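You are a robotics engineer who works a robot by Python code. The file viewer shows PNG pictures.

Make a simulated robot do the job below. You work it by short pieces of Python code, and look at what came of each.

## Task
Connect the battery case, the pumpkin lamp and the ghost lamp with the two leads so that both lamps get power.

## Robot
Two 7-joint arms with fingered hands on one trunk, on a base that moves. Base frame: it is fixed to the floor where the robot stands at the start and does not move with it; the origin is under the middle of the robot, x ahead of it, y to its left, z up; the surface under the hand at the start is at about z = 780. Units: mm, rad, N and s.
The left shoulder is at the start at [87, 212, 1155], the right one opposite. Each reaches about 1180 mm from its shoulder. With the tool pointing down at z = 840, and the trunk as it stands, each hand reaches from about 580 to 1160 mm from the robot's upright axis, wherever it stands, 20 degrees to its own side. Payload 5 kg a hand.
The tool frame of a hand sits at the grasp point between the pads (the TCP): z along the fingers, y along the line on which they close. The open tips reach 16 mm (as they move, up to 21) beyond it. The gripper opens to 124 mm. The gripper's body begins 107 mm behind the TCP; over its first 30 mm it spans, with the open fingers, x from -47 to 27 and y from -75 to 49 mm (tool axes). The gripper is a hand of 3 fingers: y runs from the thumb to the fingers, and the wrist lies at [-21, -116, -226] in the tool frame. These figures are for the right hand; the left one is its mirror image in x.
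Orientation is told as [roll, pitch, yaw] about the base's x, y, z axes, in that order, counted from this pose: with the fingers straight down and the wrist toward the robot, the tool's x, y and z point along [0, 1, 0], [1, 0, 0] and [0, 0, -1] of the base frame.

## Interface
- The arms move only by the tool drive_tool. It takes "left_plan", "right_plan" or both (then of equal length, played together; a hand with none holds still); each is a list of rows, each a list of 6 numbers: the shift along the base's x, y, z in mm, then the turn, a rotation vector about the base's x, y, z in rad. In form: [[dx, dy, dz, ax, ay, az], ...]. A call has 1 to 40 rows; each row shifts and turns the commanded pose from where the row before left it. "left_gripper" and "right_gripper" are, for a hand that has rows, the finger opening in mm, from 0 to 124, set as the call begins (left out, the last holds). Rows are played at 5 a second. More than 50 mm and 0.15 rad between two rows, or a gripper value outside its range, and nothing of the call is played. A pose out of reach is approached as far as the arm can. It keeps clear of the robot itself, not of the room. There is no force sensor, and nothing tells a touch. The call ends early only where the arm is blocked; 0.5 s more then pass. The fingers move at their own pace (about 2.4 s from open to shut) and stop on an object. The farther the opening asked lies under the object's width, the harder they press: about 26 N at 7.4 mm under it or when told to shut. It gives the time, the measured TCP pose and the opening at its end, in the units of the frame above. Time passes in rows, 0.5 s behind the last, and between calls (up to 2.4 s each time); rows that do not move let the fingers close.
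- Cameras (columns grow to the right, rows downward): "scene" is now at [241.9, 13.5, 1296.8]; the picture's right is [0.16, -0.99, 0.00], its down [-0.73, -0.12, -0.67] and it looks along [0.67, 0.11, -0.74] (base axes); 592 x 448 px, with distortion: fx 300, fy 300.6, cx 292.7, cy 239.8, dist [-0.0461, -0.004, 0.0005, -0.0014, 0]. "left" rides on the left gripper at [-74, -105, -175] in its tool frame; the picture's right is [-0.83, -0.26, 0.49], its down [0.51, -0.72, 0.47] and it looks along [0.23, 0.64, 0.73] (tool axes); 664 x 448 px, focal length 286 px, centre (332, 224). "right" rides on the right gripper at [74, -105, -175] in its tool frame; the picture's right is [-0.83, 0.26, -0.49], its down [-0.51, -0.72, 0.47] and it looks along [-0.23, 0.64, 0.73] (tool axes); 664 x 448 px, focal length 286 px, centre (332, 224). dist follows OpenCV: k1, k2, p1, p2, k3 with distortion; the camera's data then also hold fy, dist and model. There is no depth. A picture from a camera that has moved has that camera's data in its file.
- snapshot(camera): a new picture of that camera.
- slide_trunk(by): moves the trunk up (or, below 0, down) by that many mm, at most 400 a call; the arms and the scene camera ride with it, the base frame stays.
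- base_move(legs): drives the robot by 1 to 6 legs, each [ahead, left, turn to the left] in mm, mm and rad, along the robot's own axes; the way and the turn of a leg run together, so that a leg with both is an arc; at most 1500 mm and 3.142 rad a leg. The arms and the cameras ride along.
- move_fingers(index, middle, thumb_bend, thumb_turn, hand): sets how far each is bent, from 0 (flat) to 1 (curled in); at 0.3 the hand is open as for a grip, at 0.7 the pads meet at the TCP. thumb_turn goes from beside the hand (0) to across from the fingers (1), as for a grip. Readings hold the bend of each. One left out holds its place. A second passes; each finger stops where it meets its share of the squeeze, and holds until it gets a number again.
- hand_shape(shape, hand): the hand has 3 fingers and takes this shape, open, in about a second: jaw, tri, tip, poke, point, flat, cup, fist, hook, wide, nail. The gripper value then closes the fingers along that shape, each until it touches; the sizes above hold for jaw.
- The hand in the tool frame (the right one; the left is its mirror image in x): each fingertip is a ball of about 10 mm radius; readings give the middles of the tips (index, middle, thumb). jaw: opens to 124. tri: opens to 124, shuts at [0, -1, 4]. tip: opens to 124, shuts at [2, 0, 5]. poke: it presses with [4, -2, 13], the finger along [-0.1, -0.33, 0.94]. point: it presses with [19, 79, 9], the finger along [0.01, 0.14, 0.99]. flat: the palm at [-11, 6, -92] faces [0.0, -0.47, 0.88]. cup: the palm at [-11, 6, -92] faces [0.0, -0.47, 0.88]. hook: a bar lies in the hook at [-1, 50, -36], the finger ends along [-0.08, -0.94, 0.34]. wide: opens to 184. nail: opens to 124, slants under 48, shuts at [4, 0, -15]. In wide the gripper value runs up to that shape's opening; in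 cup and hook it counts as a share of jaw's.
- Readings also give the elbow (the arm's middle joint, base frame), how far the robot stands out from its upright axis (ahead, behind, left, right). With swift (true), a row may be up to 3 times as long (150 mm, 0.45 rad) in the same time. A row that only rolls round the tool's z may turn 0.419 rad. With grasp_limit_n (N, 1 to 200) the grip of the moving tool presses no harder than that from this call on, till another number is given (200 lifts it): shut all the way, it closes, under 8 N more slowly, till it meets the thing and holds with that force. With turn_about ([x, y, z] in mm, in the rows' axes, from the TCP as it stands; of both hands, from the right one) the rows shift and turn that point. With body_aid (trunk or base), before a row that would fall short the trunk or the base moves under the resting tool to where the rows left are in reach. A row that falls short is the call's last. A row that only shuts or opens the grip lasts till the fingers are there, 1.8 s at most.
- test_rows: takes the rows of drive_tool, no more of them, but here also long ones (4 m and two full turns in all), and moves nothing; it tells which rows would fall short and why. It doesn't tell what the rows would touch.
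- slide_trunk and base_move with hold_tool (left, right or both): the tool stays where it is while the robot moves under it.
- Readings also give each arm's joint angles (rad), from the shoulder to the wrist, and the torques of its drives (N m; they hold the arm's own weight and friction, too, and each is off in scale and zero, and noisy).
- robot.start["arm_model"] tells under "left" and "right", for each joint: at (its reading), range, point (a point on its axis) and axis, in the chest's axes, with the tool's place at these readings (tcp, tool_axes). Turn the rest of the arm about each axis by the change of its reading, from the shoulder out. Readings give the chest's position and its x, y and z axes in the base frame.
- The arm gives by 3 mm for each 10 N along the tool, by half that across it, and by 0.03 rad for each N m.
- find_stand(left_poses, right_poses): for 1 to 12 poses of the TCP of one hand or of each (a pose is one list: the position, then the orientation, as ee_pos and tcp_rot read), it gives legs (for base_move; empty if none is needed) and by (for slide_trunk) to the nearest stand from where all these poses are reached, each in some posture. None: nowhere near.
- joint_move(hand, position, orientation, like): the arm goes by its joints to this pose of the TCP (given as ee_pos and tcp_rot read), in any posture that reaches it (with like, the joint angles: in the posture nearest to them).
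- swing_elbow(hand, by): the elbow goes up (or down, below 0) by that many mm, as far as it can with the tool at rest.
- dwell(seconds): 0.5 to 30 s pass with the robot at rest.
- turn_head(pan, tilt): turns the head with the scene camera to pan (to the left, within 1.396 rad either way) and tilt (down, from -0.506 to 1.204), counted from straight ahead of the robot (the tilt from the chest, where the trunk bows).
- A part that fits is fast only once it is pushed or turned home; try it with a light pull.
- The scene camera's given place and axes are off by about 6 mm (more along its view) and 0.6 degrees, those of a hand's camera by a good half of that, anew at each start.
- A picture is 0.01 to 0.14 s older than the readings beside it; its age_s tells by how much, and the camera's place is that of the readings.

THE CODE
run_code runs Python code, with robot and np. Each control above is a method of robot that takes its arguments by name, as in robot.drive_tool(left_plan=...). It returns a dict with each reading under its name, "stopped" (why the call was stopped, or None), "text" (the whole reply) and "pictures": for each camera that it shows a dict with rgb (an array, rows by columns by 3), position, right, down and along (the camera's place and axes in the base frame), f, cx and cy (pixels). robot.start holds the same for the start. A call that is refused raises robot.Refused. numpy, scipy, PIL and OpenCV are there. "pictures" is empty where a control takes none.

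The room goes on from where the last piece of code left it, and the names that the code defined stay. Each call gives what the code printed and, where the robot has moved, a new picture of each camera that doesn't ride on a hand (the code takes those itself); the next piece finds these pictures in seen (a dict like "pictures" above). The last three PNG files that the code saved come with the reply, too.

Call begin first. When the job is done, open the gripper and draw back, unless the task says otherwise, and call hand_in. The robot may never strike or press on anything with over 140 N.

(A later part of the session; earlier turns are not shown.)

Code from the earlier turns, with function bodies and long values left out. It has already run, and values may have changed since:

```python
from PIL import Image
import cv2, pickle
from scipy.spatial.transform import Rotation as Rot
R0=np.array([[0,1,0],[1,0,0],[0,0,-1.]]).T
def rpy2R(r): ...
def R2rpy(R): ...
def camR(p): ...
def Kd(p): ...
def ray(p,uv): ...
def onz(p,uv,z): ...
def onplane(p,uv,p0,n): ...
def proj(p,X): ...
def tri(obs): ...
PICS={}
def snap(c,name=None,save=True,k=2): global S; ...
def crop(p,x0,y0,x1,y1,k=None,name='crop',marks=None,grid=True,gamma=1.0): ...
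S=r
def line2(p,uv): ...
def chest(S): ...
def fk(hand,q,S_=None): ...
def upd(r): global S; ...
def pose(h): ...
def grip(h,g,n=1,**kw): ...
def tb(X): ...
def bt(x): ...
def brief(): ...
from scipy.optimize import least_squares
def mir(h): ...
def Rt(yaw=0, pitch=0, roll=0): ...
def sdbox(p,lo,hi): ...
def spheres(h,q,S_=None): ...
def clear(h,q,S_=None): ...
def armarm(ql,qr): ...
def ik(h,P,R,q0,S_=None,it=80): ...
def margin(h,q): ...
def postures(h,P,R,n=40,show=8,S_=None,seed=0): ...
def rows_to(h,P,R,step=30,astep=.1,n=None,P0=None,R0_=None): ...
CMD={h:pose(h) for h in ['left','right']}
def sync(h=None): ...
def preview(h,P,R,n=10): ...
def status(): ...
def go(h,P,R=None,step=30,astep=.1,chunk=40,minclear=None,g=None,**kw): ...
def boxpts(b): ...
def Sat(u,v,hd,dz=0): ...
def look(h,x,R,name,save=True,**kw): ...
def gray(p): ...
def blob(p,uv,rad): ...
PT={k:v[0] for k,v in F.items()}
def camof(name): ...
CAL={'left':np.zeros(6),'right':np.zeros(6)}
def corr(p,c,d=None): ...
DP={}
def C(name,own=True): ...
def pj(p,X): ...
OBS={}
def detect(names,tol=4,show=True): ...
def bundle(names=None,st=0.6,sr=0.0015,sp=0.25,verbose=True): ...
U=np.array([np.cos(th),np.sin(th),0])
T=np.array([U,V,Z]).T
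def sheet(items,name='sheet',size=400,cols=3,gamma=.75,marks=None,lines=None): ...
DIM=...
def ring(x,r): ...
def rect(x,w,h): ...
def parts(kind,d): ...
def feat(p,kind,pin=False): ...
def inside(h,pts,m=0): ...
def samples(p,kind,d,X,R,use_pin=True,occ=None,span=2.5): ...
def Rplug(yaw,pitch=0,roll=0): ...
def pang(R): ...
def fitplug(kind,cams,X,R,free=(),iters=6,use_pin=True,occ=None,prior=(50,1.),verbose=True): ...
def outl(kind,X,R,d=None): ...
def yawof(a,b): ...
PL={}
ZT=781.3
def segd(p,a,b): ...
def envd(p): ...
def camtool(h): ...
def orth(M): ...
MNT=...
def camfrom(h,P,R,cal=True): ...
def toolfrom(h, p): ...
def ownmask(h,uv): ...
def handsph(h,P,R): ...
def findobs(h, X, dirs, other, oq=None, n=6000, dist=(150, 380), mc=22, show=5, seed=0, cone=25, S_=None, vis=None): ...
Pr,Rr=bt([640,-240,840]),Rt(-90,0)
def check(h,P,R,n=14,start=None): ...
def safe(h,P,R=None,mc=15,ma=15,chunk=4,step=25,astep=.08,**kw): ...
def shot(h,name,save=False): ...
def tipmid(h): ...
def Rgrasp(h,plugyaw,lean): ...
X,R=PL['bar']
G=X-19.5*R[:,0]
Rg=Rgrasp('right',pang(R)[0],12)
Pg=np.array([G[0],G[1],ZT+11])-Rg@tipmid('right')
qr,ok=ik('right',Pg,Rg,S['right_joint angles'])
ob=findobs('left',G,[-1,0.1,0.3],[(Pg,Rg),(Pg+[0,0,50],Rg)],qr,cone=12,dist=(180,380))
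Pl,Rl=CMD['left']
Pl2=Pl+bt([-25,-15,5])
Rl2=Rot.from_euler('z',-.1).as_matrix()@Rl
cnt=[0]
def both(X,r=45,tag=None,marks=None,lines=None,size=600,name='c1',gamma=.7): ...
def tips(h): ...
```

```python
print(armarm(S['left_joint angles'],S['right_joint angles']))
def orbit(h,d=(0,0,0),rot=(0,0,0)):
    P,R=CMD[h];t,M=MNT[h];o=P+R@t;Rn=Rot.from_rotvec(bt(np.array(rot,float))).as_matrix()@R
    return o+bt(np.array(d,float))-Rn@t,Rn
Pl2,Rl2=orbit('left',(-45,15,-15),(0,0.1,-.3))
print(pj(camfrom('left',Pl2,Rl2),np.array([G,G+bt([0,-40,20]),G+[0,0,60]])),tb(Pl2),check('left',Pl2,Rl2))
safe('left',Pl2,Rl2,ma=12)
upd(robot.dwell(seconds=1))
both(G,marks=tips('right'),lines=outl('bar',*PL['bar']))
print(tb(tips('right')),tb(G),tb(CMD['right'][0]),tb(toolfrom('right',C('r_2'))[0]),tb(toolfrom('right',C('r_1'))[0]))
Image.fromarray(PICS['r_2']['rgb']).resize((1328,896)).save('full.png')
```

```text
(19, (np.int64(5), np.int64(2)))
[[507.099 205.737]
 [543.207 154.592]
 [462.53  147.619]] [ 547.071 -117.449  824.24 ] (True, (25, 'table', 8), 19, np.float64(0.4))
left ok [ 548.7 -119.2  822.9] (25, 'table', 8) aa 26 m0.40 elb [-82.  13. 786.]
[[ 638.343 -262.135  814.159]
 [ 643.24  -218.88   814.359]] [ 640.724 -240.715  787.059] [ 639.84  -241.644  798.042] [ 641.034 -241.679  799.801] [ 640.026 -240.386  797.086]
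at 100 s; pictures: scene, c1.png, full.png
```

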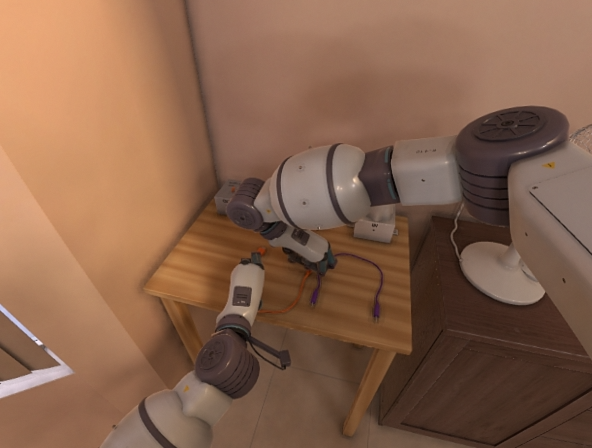

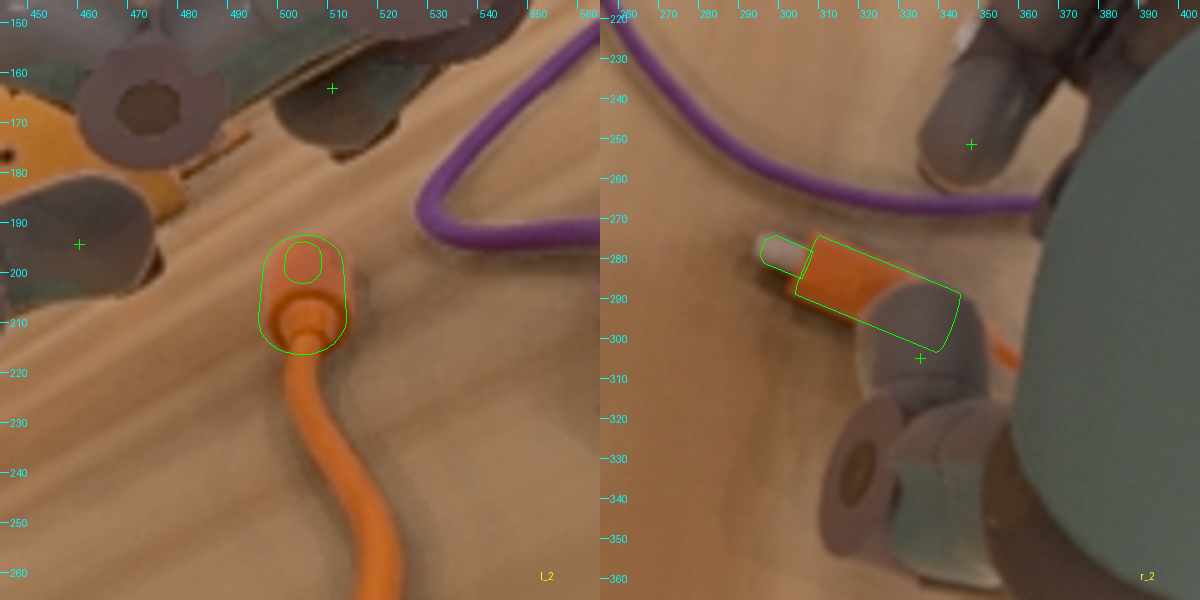

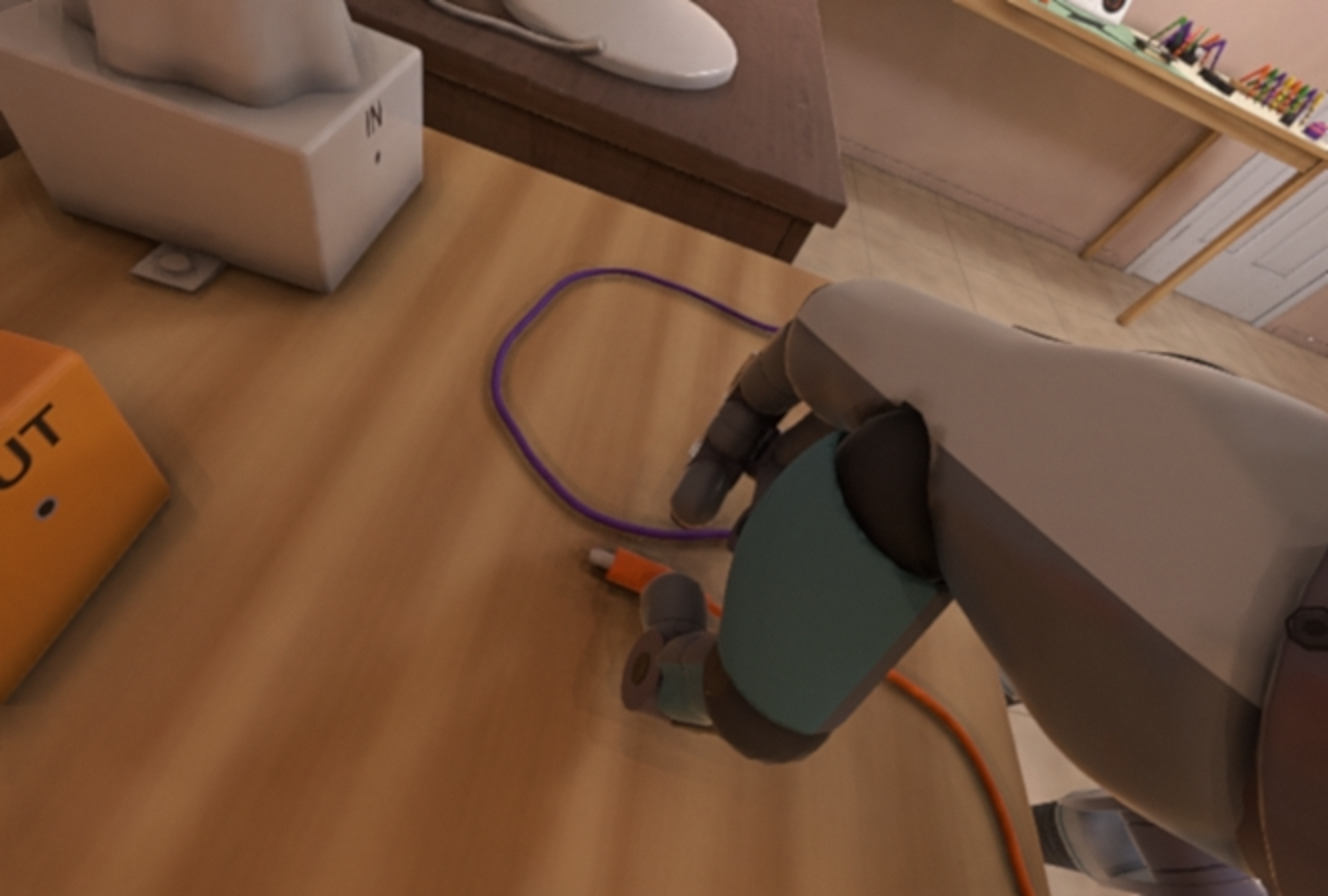

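```python
def step(h,d,n=1,rot=(0,0,0),g=None,wait=0,**kw):
    d=bt(np.array(d,float));w=bt(np.array(rot,float))
    rows=[list(np.r_[d/n,w/n])]*n+[[0]*6]*wait
    a={h+'_plan':rows}
    if g is not None:a[h+'_gripper']=g
    r=upd(robot.drive_tool(**a,**kw))
    CMD[h]=(CMD[h][0]+d,Rot.from_rotvec(w).as_matrix()@CMD[h][1])
    return r
def rep(h):
    P,R=pose(h);print('cmd',tb(CMD[h][0]).round(1),'err',tb(P-CMD[h][0]).round(1),(tb(Rot.from_matrix(R@CMD[h][1].T).as_rotvec())*1000).round(),'gap',S[h+'_finger_gap'],np.array(S[h+'_fingertips'])[[0,2]].ravel(),'tq',np.round(S[h+'_joint torques'],1))
rep('right')
step('right',(0,0,-17),3,wait=2);rep('right')
a=both(G,marks=tips('right'),lines=outl('bar',*PL['bar']),name='c1')
for i in range(3): step('right',(0,0,-1.7),1,wait=2);rep('right')
a=both(G,marks=tips('right'),lines=outl('bar',*PL['bar']),name='c2')
```

```text
cmd [ 639.8 -241.6  798. ] err [ 0.1  0.2 -0. ] [ 1.  0. -2.] gap 21.7 [  4.9  20.7 -15.5   3.3 -22.8 -16. ] tq [45.5 -0.  15.5  1.1 -0.6  1.4 -0.1]
cmd [ 639.8 -241.6  781. ] err [ 0.2  0.5 -0.4] [ 1.  0. -2.] gap 21.7 [  4.9  20.7 -15.5   3.3 -22.8 -16. ] tq [45.7 -1.6 15.6  2.4 -0.7  1.1 -0.1]
cmd [ 639.8 -241.6  779.3] err [-0.3  0.4 -0.4] [ 1.  0. -2.] gap 21.7 [  4.9  20.7 -15.5   3.3 -22.8 -16. ] tq [46.4 -1.2 15.2  2.4 -0.6  1.  -0.3]
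cmd [ 639.8 -241.6  777.6] err [ 0.5 -0.5 -0.5] [ 1.  0. -2.] gap 21.7 [  4.9  20.7 -15.5   3.3 -22.8 -16. ] tq [45.9 -1.4 14.6  0.5 -0.5  1.3 -0.2]
cmd [ 639.8 -241.6  775.9] err [-0.3  0.5  1.3] [ 1.  0. -2.] gap 21.5 [  4.9  20.7 -15.5   3.3 -22.8 -16. ] tq [44.8 -2.3 15.5  2.2 -0.4  0.8 -0.2]
at 103 s; pictures: scene, c1.png, c2.png
```

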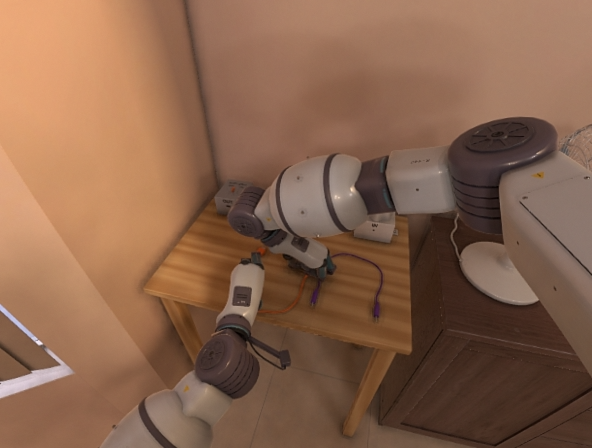

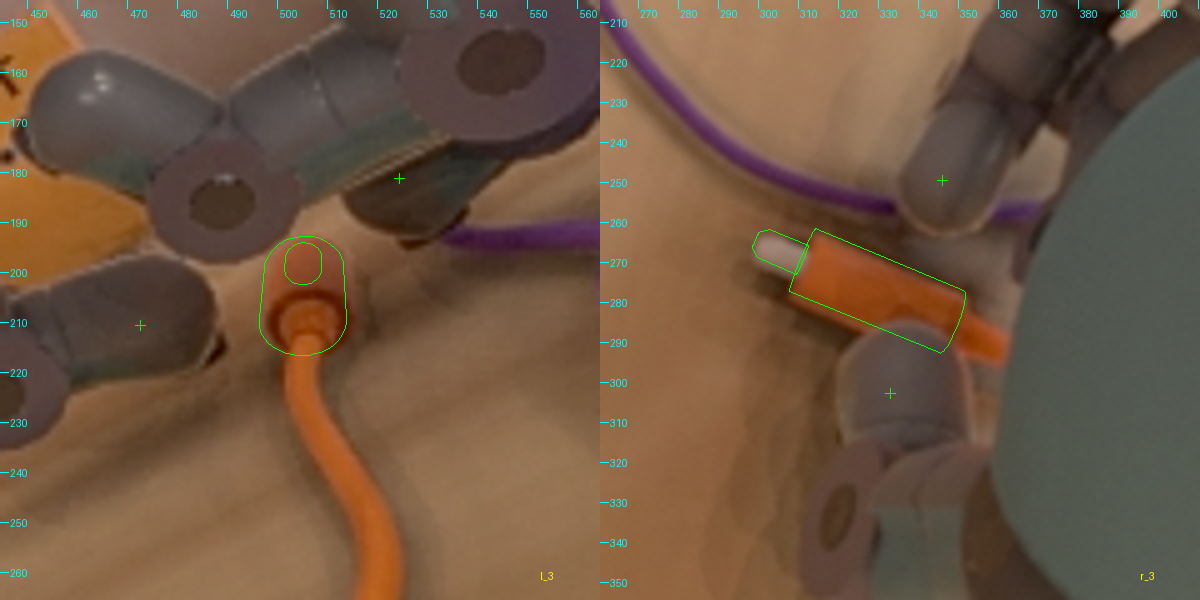

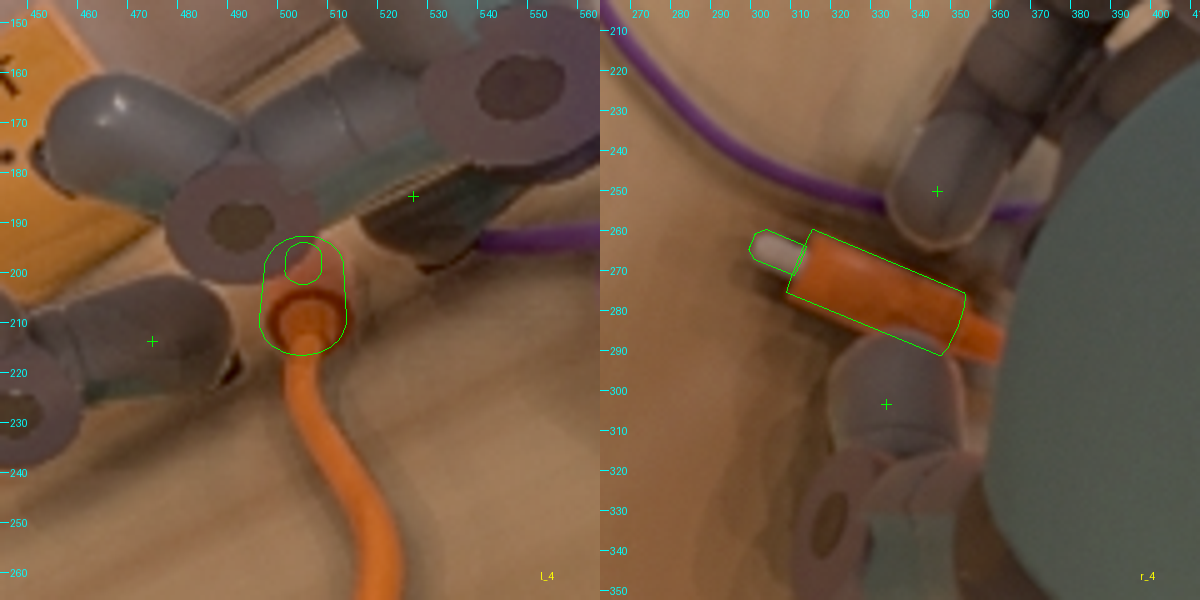

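```python
def track(pa,pb,box):
    x0,y0,x1,y1=box;a=gray(pa).astype(np.float32);b=gray(pb).astype(np.float32)
    tpl=a[y0:y1,x0:x1];m=12
    X0,Y0=max(0,x0-m),max(0,y0-m)
    r=cv2.matchTemplate(b[Y0:y1+m,X0:x1+m],tpl,cv2.TM_CCOEFF_NORMED);j,i=np.unravel_index(r.argmax(),r.shape)
    W=np.array([[1,0,X0+i],[0,1,Y0+j]],np.float32)
    try: cc,W=cv2.findTransformECC(tpl,b,W,cv2.MOTION_TRANSLATION,(3,50,1e-5),None,1)
    except cv2.error: cc=-1
    return np.round([W[0,2]-x0,W[1,2]-y0,cc],2)
prev=PICS['l_4']
print(track(PICS['l_3'],prev,(445,212,490,232)))
for i in range(3):
    step('right',(0,0,-1),1,wait=2);rep('right');p=snap('left',None,False)
    print(track(PICS['l_4'],p,(445,212,492,232)),track(PICS['l_4'],p,(520,190,540,203)),track(PICS['l_4'],p,(530,150,565,178)))
```

```text
[3.04 3.27 0.67]
cmd [ 639.8 -241.6  774.9] err [-0.   0.4  2.1] [ 0.  0. -1.] gap 21.5 [  4.9  20.7 -15.5   3.3 -22.8 -16. ] tq [44.1 -2.2 14.2  3.2 -0.1  0.5 -0.2]
[0.46 0.13 0.96] [ 0.28 -0.06  0.99] [0.34 0.4  0.97]
cmd [ 639.8 -241.6  773.9] err [-0.   0.4  3. ] [-4.  0. -1.] gap 21.5 [  4.9  20.7 -15.5   3.3 -22.8 -16. ] tq [42.2 -2.4 14.4  2.8  0.1  0.5 -0.3]
[0.53 0.41 0.95] [0.28 0.07 0.99] [0.33 0.43 0.97]
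cmd [ 639.8 -241.6  772.9] err [ 0.7 -0.5  3.2] [-4. -1. -1.] gap 22.0 [  4.9  20.7 -15.5   3.3 -22.8 -16. ] tq [41.2 -1.8 13.2  3.5  0.1  0.5 -0.3]
[0.6  0.58 0.95] [0.52 0.25 0.98] [0.32 0.7  0.98]
at 105 s; pictures: scene
```

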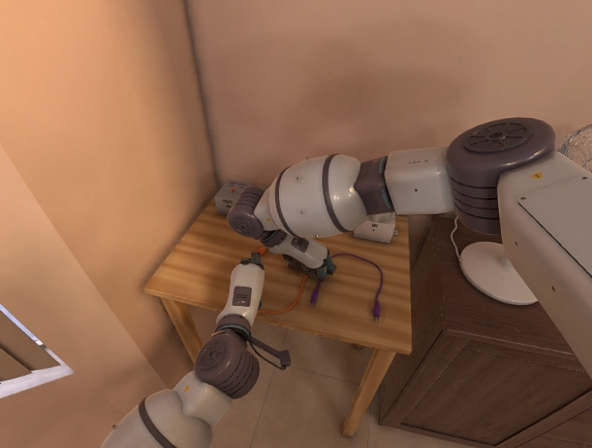

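```python
step('right',(0,0,2.8),1,wait=1);rep('right')
step('right',(0,0,0),1,g=0,wait=8,grasp_limit_n=5);rep('right')
a=both(G,marks=tips('right'),lines=outl('bar',*PL['bar']),name='c1')
step('right',(0,0,16),2,wait=2);rep('right')
a=both(G+[0,0,12],marks=tips('right'),name='c2')
```

```text
cmd [ 639.8 -241.6  775.7] err [ 0.4 -0.2  2. ] [-4.  0. -1.] gap 20.8 [  4.9  20.9 -14.1   3.3 -22.8 -16. ] tq [43.3 -2.4 14.5  2.9 -0.2  0.6 -0. ]
cmd [ 639.8 -241.6  775.7] err [-1.6 -1.1  2.1] [-2. -0. -3.] gap 3.9 [  5.8   9.9 -13.4   3.8 -15.4 -16.6] tq [43.6 -1.2 15.1  2.1 -0.7  0.2 -0. ]
cmd [ 639.8 -241.6  791.7] err [-0.1  1.1  0.3] [-2.  1.  1.] gap 2.7 [  5.8   9.9 -13.4   3.6 -15.  -16. ] tq [46.3 -3.1 15.4  1.4 -0.6  1.2 -0.2]
at 110 s; pictures: scene, c1.png, c2.png
```

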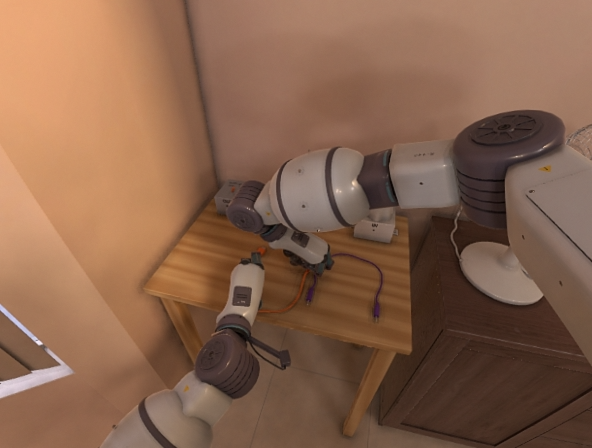

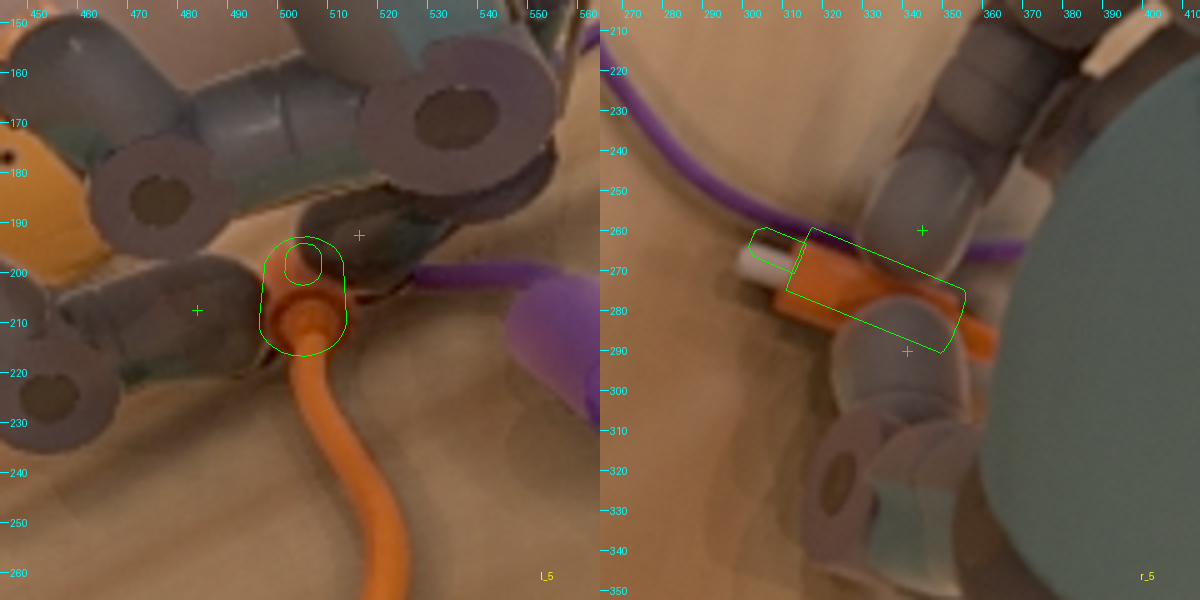

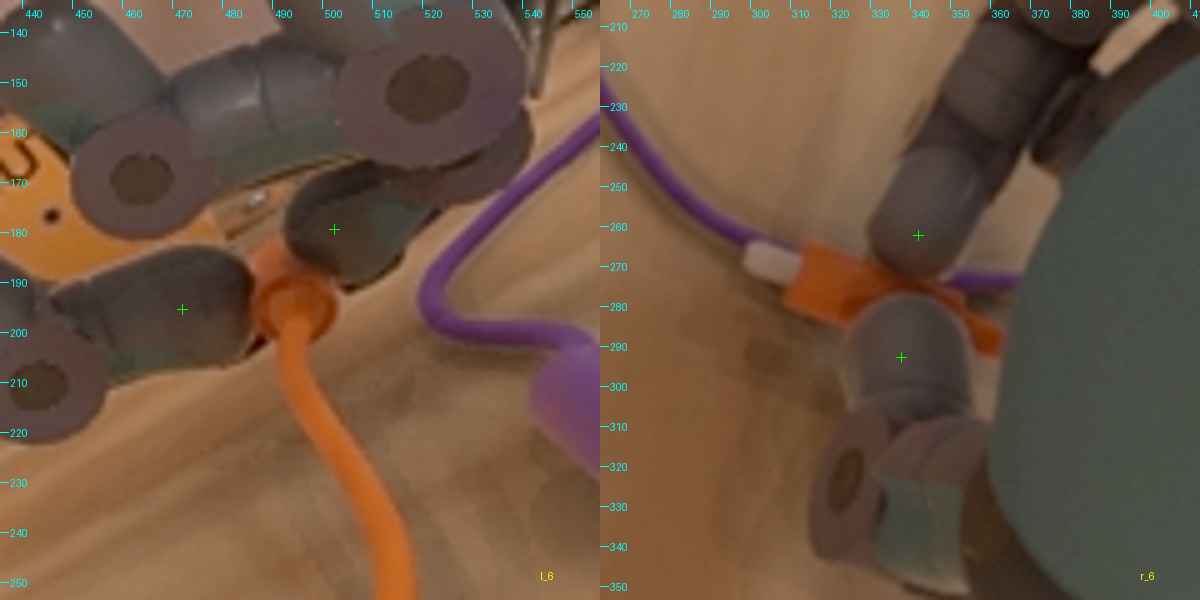

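```python
step('right',(0,0,0),1,g=0,wait=4,grasp_limit_n=12);rep('right')
a=both(G+[0,0,12],marks=tips('right'),name='c1')
step('right',(0,0,0),1,g=0,wait=4,grasp_limit_n=22);rep('right')
a=both(G+[0,0,12],marks=tips('right'),name='c2')
```

```text
cmd [ 639.8 -241.6  791.7] err [-0.2  1.   0.1] [-2.  1.  1.] gap 2.5 [  7.9  10.5 -13.2   3.6 -15.  -16. ] tq [45.2 -1.5 15.6  1.  -0.6  1.2 -0.1]
cmd [ 639.8 -241.6  791.7] err [-0.2  1.   0.1] [-2.  1.  1.] gap 1.2 [  8.9   9.1 -13.3   3.6 -15.  -16. ] tq [46.8 -2.4 15.6  2.4 -0.6  1.1 -0.1]
at 112 s; pictures: scene, c1.png, c2.png
```

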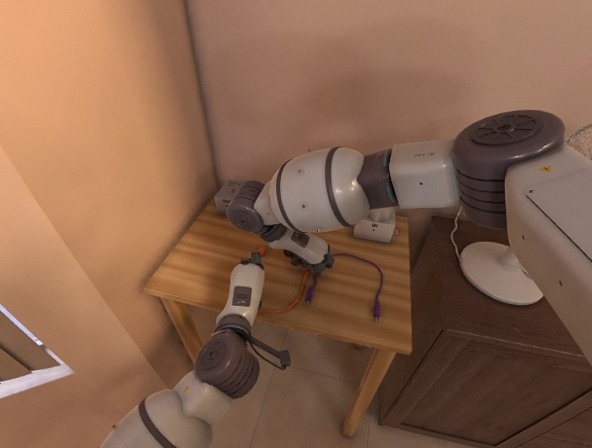

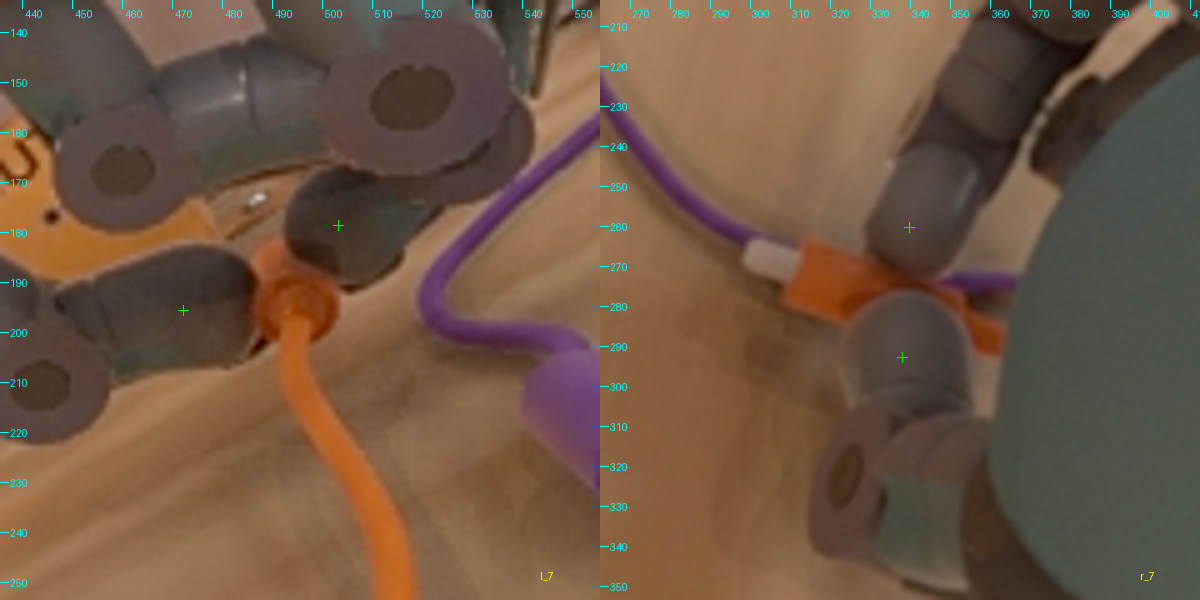

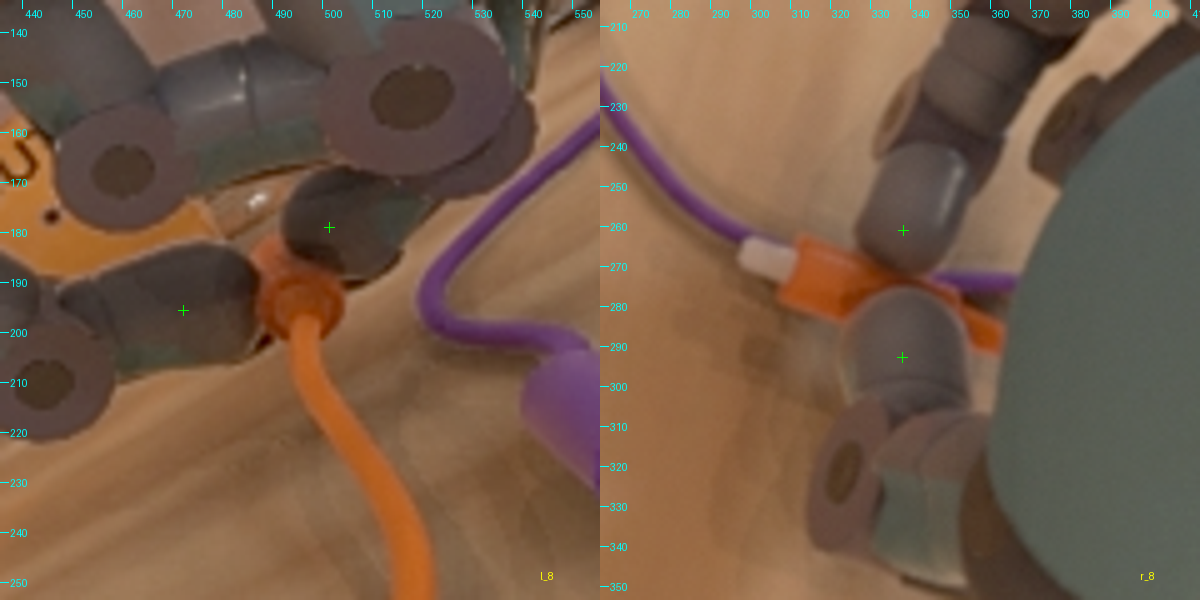

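```python
def inhand(h,name,X,R):
    Pt,Rt_=toolfrom(h,C(name));return (X-Pt)@Rt_,Rt_.T@R
def fromhand(Pt,Rt_,g): return Pt+Rt_@g[0],Rt_@g[1]
X0,R0p=PL['bar']
X,R,_=fitplug('bar',['l_8','r_8'],X0+bt([1,1,15.5]),R0p,iters=8)
sheet([(n,X-10*R[:,0],30) for n in ['l_8','r_8']],'c1',size=600,lines=outl('bar',X,R))
GH=inhand('right','r_8',X,R);print(GH)
def toolfor(g,Xw,Rw):
    Rt_=Rw@g[1].T;return Xw-Rt_@g[0],Rt_
def alignR(g,Rt_,axis):
    a=Rt_@g[1][:,0];w=np.cross(a,axis);s=np.linalg.norm(w)
    return Rot.from_rotvec(w/s*np.arctan2(s,a@axis)).as_matrix()@Rt_ if s>1e-9 else Rt_
Ri=alignR(GH,CMD['right'][1],U);Pi=PT['pIN']-Ri@GH[0]
print(tb(Pi),tb(Ri.T))
qr,ok=ik('right',Pi,Ri,S['right_joint angles']);print(qr,ok,clear('right',qr))
oth=[(Pi-12*U,Ri),(Pi,Ri),(Pi-50*U,Ri)]
ob1=findobs('left',PT['pIN']-8*U,[-.45,-.85,.2],oth,qr,cone=18,dist=(140,350),n=9000)
ob2=findobs('left',PT['pIN']-8*U,[-.45,.85,.2],oth,qr,cone=18,dist=(140,350),n=9000)
```

```text
bar front [ 661.67 -240.47  800.93] ang [-0.78  2.49  0.05] {} [(45, 0.52), (99, 0.36)]
(array([22.795, -3.462, -4.375]), array([[ 0.977, -0.133,  0.167],
       [-0.136, -0.991,  0.007],
       [ 0.164, -0.03 , -0.986]]))
[ 785.005 -122.542  812.501] [[ 0.977 -0.134  0.167]
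 [-0.136 -0.991  0.006]
 [ 0.164 -0.029 -0.986]]
[ 1.836 -0.381 -2.099  0.055 -1.67   1.747 -0.659] False (13, 'pumpkin', 5)
0 sc154 tcp [ 806. -203. 1010.] z [0.11 0.8  0.58] D214 uv [618.  46.] dir [-0.57 -0.8   0.18] aa41 (25, 'ghostb', 0) q [ 1.37 -0.07 -1.12  1.   -1.25 -1.42 -0.41]
1 sc185 tcp [ 717. -220. 1020.] z [-0.26  0.91  0.33] D286 uv [588.  62.] dir [-0.45 -0.88  0.18] aa62 (51, 'ghostb', 0) q [ 1.32 -0.21 -0.98  0.98 -1.43 -1.77 -0.19]
2 sc186 tcp [ 730. -186. 1003.] z [-0.05  1.    0.01] D276 uv [617. 208.] dir [-0.43 -0.87  0.24] aa34 (77, 'table', 3) q [ 1.22 -0.13 -0.87  1.22 -1.4  -1.6   0.15]
3 sc191 tcp [ 710. -185. 1027.] z [-0.29  0.94  0.18] D280 uv [587.  58.] dir [-0.45 -0.85  0.29] aa47 (80, 'ghostb', 0) q [ 1.33 -0.16 -0.94  1.09 -1.32 -1.82 -0.17]
4 sc195 tcp [ 711. -181.  997.] z [ 0.44  0.89 -0.14] D296 uv [609. 390.] dir [-0.56 -0.79  0.25] aa30 (59, 'table', 18) q [ 0.96 -0.03 -0.74  1.56 -1.58 -1.21  0.74]
at 112 s; pictures: c1.png
```

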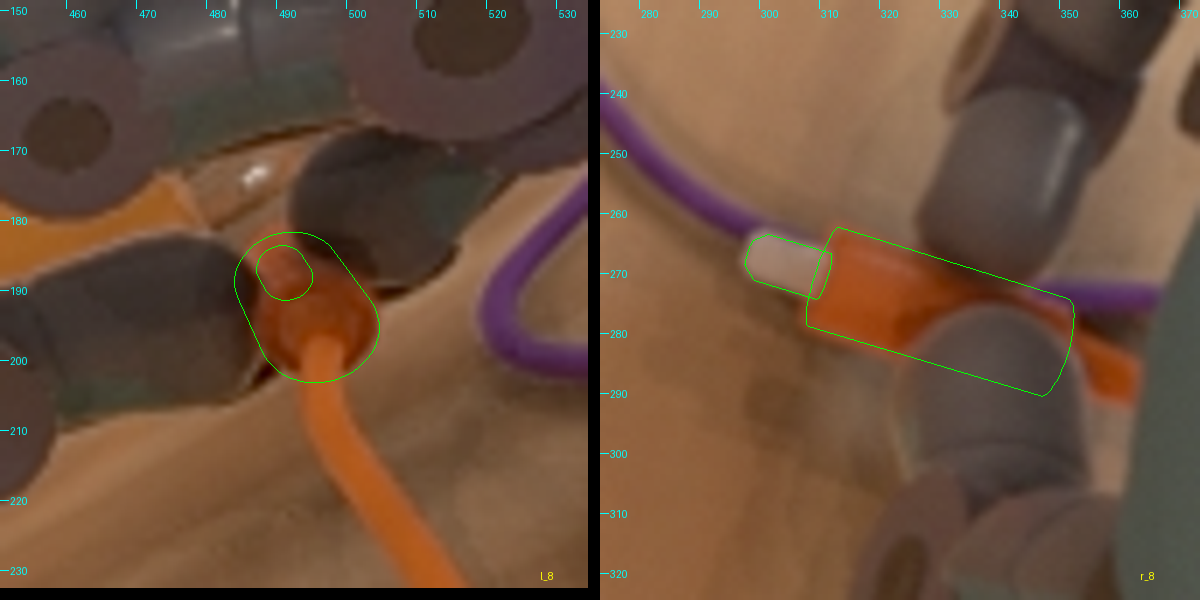

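```python
def register(n,show=False,tol=4.5,st=.7,sr=.002,drop=()):
    p0=PICS[n];h=camof(n)
    if 'state' in p0 and 'fused' not in p0:
        P=np.array(p0['state'][h+'_ee_pos']);R=rpy2R(p0['state'][h+'_tcp_rot']);q=camfrom(h,P,R,cal=False)
        if np.linalg.norm(q['position']-p0['position'])<5:
            Rm=orth(camR(q)+camR(p0));p0['position']=(q['position']+p0['position'])/2;p0['right'],p0['down'],p0['along']=Rm.T
        p0['fused']=True
    DP.pop(n,None);detect([n],tol=tol,show=show)
    for k in drop: OBS[n].pop(k,None)
    for rnd in range(3):
        ks=list(OBS[n])
        if not ks: return print(n,'no marks')
        Xs=np.array([PT[k] for k in ks]);uv=np.array([OBS[n][k] for k in ks])
        def res(x): return np.r_[(pj(corr(p0,CAL[h],x),Xs)-uv).ravel()/.2,x[:3]/st,x[3:]/sr]
        sol=least_squares(res,np.zeros(6),x_scale=[1,1,1,.003,.003,.003],loss='soft_l1',f_scale=2);DP[n]=sol.x
        e=np.linalg.norm(pj(C(n),Xs)-uv,axis=1)
        if e.max()>.8: OBS[n].pop(ks[e.argmax()])
        else: break
    print(n,dict(zip(ks,e.round(2).tolist())),DP[n][:3].round(1),(DP[n][3:]*1000).round(1))
def pair(tag,wait=.6):
    upd(robot.dwell(seconds=wait))
    shot('left','l'+tag);shot('right','r'+tag);register('l'+tag);register('r'+tag)
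    return 'l'+tag,'r'+tag
safe('left',*orbit('left',(0,-20,25),(0,0,0)),ma=10)
step('right',(0,0,30),3)
Xc=fromhand(*CMD['right'],GH)[0]
def turn_about(h,Xc,rot,d=(0,0,0)):
    P,R=CMD[h];Q=Rot.from_rotvec(bt(np.array(rot,float))).as_matrix();return Xc+Q@(P-Xc)+bt(np.array(d,float)),Q@R
for a in (0.6,1.0,-0.6,-1.0):
    print(a,check('right',*turn_about('right',Xc,(0,0,a))))
```

```text
Traceback (most recent call last):
  File "code37", line 25, in <module>
    safe('left',*orbit('left',(0,-20,25),(0,0,0)),ma=10)
    ~~~~^^^^^^^^^^^^^^^^^^^^^^^^^^^^^^^^^^^^^^^^^^^^^^^^
  File "code28", line 13, in safe
    assert c[1][0]>=mc and c[2]>=ma,('path',c)
           ^^^^^^^^^^^^^^^^^^^^^^^^
AssertionError: ('path', (True, (26, 'table', 8), 7, np.float64(0.35)))
at 112 s; pictures: none, as the robot has not moved
```

```python
step('right',(0,0,30),3)
safe('left',*orbit('left',(-20,45,10),(0,0,0)),ma=10)
Xc=fromhand(*CMD['right'],GH)[0]
def turn_about(h,Xc,rot,d=(0,0,0)):
    P,R=CMD[h];Q=Rot.from_rotvec(bt(np.array(rot,float))).as_matrix();return Xc+Q@(P-Xc)+bt(np.array(d,float)),Q@R
for a in (0.6,1.0,-0.6,-1.0):
    print(a,check('right',*turn_about('right',Xc,(0,0,a))))
print(tb(camfrom('left',*CMD['left'])['position']),pj(camfrom('left',*CMD['left']),Xc))
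```

```text
left ok [527.2 -74.3 833.1] (35, 'table', 8) aa 62 m0.34 elb [-105.   55.  808.]
0.6 (True, (61, 'table', 8), 51, np.float64(0.22))
1.0 (True, (61, 'table', 8), 51, np.float64(0.23))
-0.6 (True, (61, 'table', 8), 65, np.float64(0.11))
-1.0 (True, (61, 'table', 8), 67, np.float64(0.1))
[ 354.248 -197.597  867.599] [527.95  135.179]
at 114 s; pictures: scene
```

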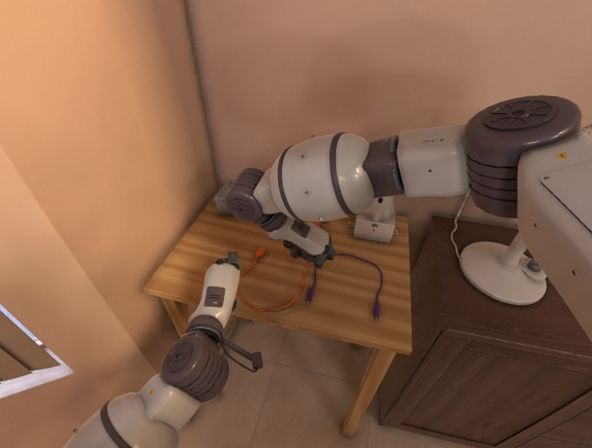

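```python
safe('right',*turn_about('right',Xc,(0,0,-0.9),(-55,-5,10)))
pair('_a1');Xc=fromhand(*CMD['right'],GH)[0]
safe('right',*turn_about('right',Xc,(0,0,-0.45),(-30,0,0)))
pair('_a2')
def hview(h,ln,rn):
    # observer picture ln expressed in holding tool frame (tool pose from own picture rn)
    Pt,Rt_=toolfrom(h,C(rn));p=C(ln);q=dict(p);q['position']=(p['position']-Pt)@Rt_;q['right'],q['down'],q['along']=(Rt_.T@camR(p)).T;return q
def showhand(kind,cams,g,name='c1',size=400,r=26,gamma=.7,marks=None):
    from PIL import ImageDraw
    cols=min(3,len(cams));M=Image.new('RGB',(size*cols,size*((len(cams)+cols-1)//cols)))
    for i,p in enumerate(cams):
        X=g[0]-3*g[1][:,0];uv=pj(p,X);z=(X-p['position'])@p['along'];rr=int(r*p['f']/z*1.1);k=max(1,size//(2*rr));rr=size//(2*k);x,y=np.round(uv).astype(int)
        im=crop(p,x-rr,y-rr,x+rr,y+rr,k=k,name=None,gamma=gamma,marks=None if marks is None else pj(p,marks[i]));d=ImageDraw.Draw(im)
        for pl in outl(kind,*g)('',p): d.line([((a-(x-rr)+.5)*k,(b-(y-rr)+.5)*k) for a,b in pl],fill=(0,255,0))
        M.paste(im,(size*(i%cols),size*(i//cols)))
    M.save(name+'.png')
cams=[hview('right','l_a1','r_a1'),hview('right','l_a2','r_a2'),hview('right','r_a1','r_a1'),hview('right','r_a2','r_a2')]
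showhand('bar',cams,GH)
Image.fromarray(PICS['l_a2']['rgb']).resize((1328,896)).save('full.png')
```

```text
right ok [ 593.7 -229.   831. ] (70, 'table', 8) aa 58 m0.17 elb [ 499. -498. 1192.]
l_a1 {'gIN': 0.04, 'pOUT': 0.05, 'pIN': 0.11, 'bOUT': 0.1} [ 0.5 -0.3  0.3] [ 0.8  1.3 -0.4]
r_a1 no marks
right ok [ 572.  -224.3  832.3] (70, 'table', 8) aa 47 m0.29 elb [ 502. -533. 1182.]
l_a2 {'gIN': 0.04, 'pOUT': 0.08, 'pIN': 0.1, 'bOUT': 0.14, 'pN': 0.11} [ 0.5 -0.3  0.4] [ 0.8  1.5 -0.5]
r_a2 no marks
at 121 s; pictures: scene, c1.png, full.png
```

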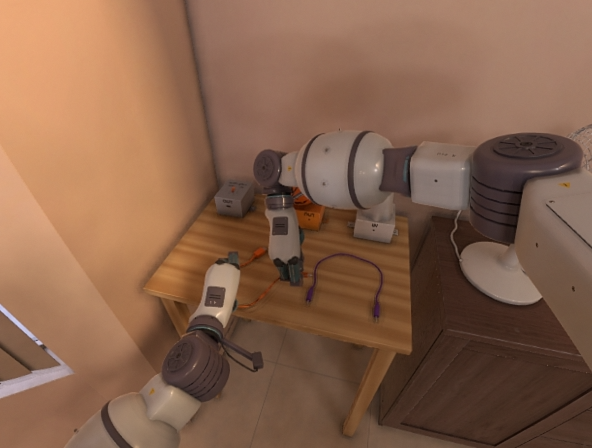

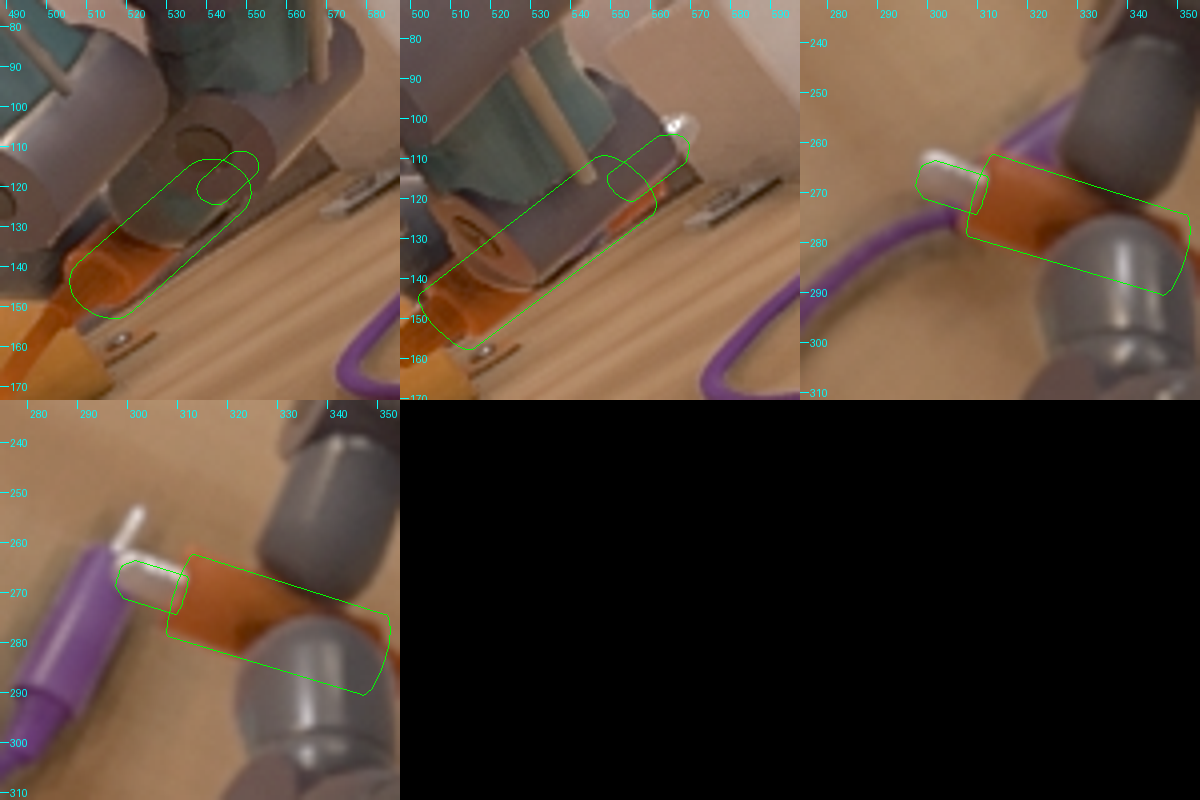

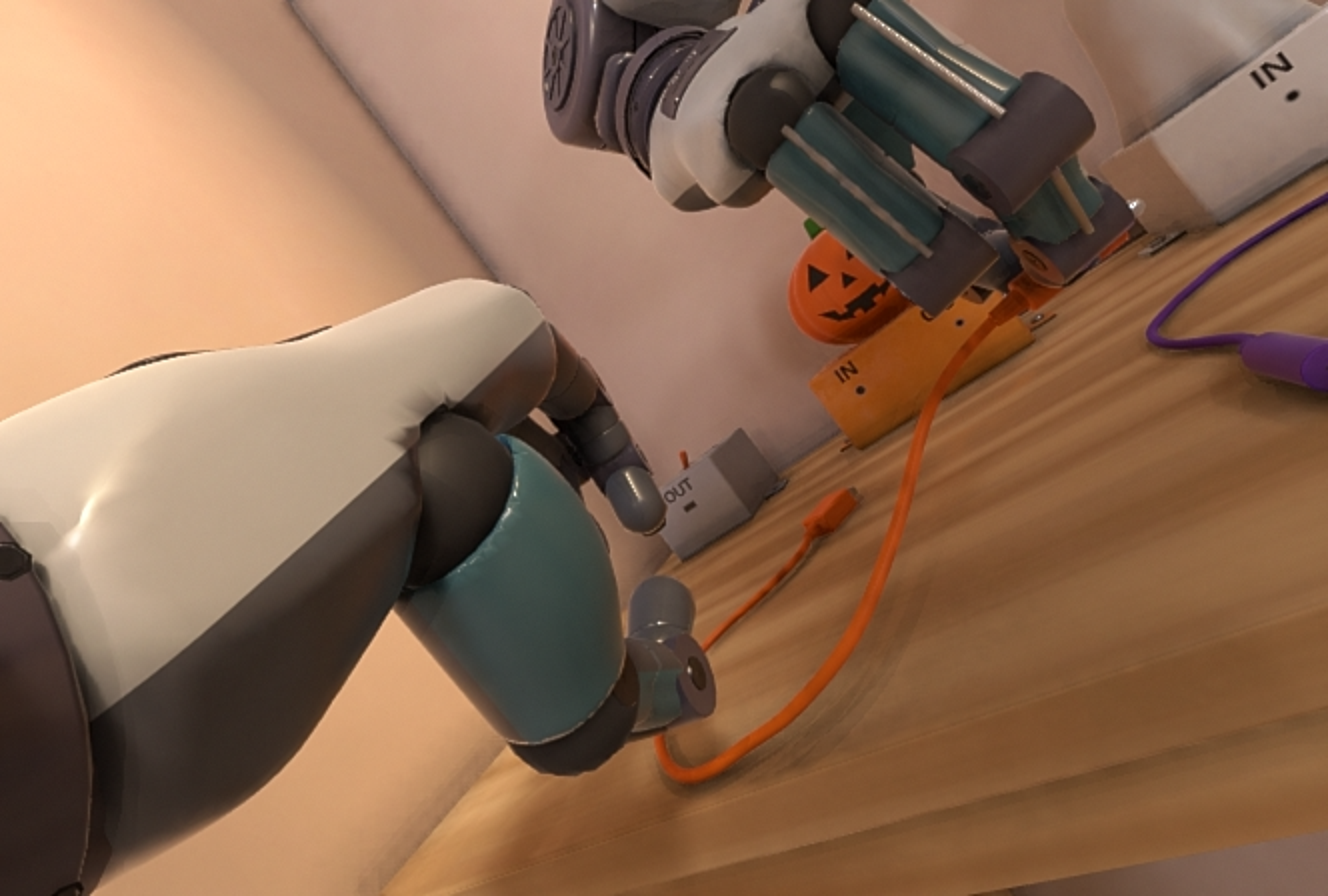

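```python
Xc,Rc=fromhand(*CMD['right'],GH);ax=tb(Rc[:,0])
Pn,Rn=turn_about('right',Xc,-ax*0.45,(0,0,25));print(tb(Rn[:,1]),check('right',Pn,Rn))
safe('right',Pn,Rn);pair('_a3')
Xc,Rc=fromhand(*CMD['right'],GH)
safe('right',*turn_about('right',Xc,(0,0,-.35),(-15,0,0)));pair('_a4')
cams=[hview('right','l_a3','r_a3'),hview('right','l_a4','r_a4'),hview('right','r_a3','r_a3')]
showhand('bar',cams,GH)
```

```text
[-0.902 -0.033  0.43 ] (False, (38, 'pumpkin', 21), 50, np.float64(0.02))
right ok [ 568.9 -224.   855.9] (35, 'pumpkin', 21) aa 70 m-0.00 elb [ 476. -396. 1212.]
l_a3 {'gIN': 0.09, 'pOUT': 0.06, 'pIN': 0.26, 'bOUT': 0.11, 'pN': 0.1} [ 0.7 -0.3  0.6] [ 0.2  0.8 -0.2]
r_a3 no marks
right ok [ 561.  -223.6  856.2] (32, 'pumpkin', 21) aa 66 m0.21 elb [ 498. -474. 1217.]
l_a4 {'gIN': 0.04, 'pOUT': 0.02, 'bOUT': 0.09, 'pN': 0.09} [-0.  -0.4  0.4] [ 1.1 -0.2 -0.9]
r_a4 no marks
at 127 s; pictures: scene, c1.png
```

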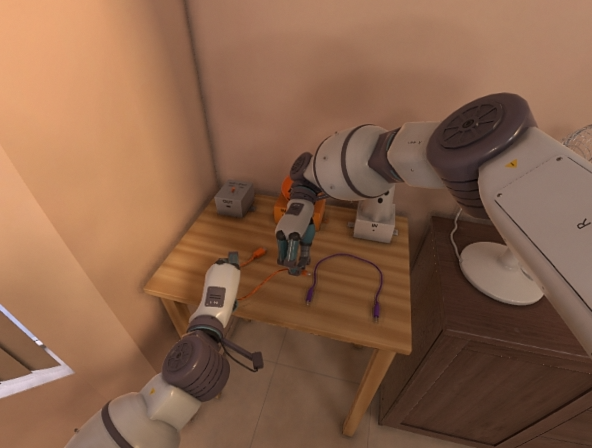

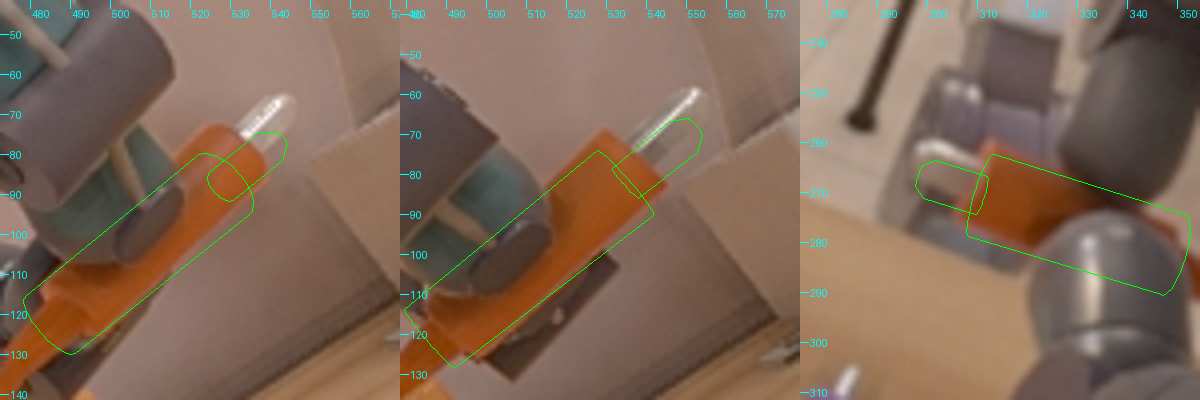

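```python
def fithand(kind,cams,g,**kw):
    X,R,_=fitplug(kind,cams,g[0],g[1],verbose=False,**kw)
    ns=[len(samples(p,kind,DIM[kind],X,R)) for p in cams]
    a=R[:,0];print(kind,'front',X.round(2),'tip',(X+a*DIM[kind]['Lp']).round(2),'yaw %.1f lean %.1f'%(np.degrees(np.arctan2(a[1],a[0])),np.degrees(np.arcsin(a[2]))),ns)
    return X,R
def init2(g,obs_front,obs_rear):
    Xf,e1=tri(obs_front);Xr,e2=tri(obs_rear);a=(Xf-Xr)/np.linalg.norm(Xf-Xr);b=g[1][:,0];w=np.cross(b,a)
    print(Xf,Xr,e1,e2,np.linalg.norm(Xf-Xr))
    return Xf,Rot.from_rotvec(w).as_matrix()@g[1]
c3=[hview('right','l_a3','r_a3'),hview('right','r_a3','r_a3')];c4=[hview('right','l_a4','r_a4'),hview('right','r_a4','r_a4')]
g0=init2(GH,[(c3[0],(531,80)),(c4[0],(537.5,75.5)),(c3[1],(308,269))],[(c3[0],(488,118)),(c4[0],(489,119)),(c3[1],(348,281))])
g3=fithand('bar',c3,g0);g4=fithand('bar',c4,g0);g34=fithand('bar',c3+c4,g0)
showhand('bar',c3+c4,g34,size=400)
```

```text
[26.307 -4.048 -6.236] [-3.89   0.918 -9.199] [array([-1.3,  2.1]), array([ 0.6, -0.7]), array([-0.6, -1.1])] [array([-0.6,  1.7]), array([-0.8, -0.8]), array([-1.1, -0.4])] 30.74633330938065
bar front [27.3  -3.37 -6.22] tip [36.4  -3.8  -5.37] yaw -2.7 lean 5.4 [132, 53]
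bar front [25.69 -3.02 -5.66] tip [34.79 -3.71 -4.91] yaw -4.3 lean 4.7 [123, 64]
bar front [25.87 -2.95 -5.69] tip [34.97 -3.34 -4.76] yaw -2.5 lean 5.8 [126, 70, 125, 66]
at 127 s; pictures: c1.png
```

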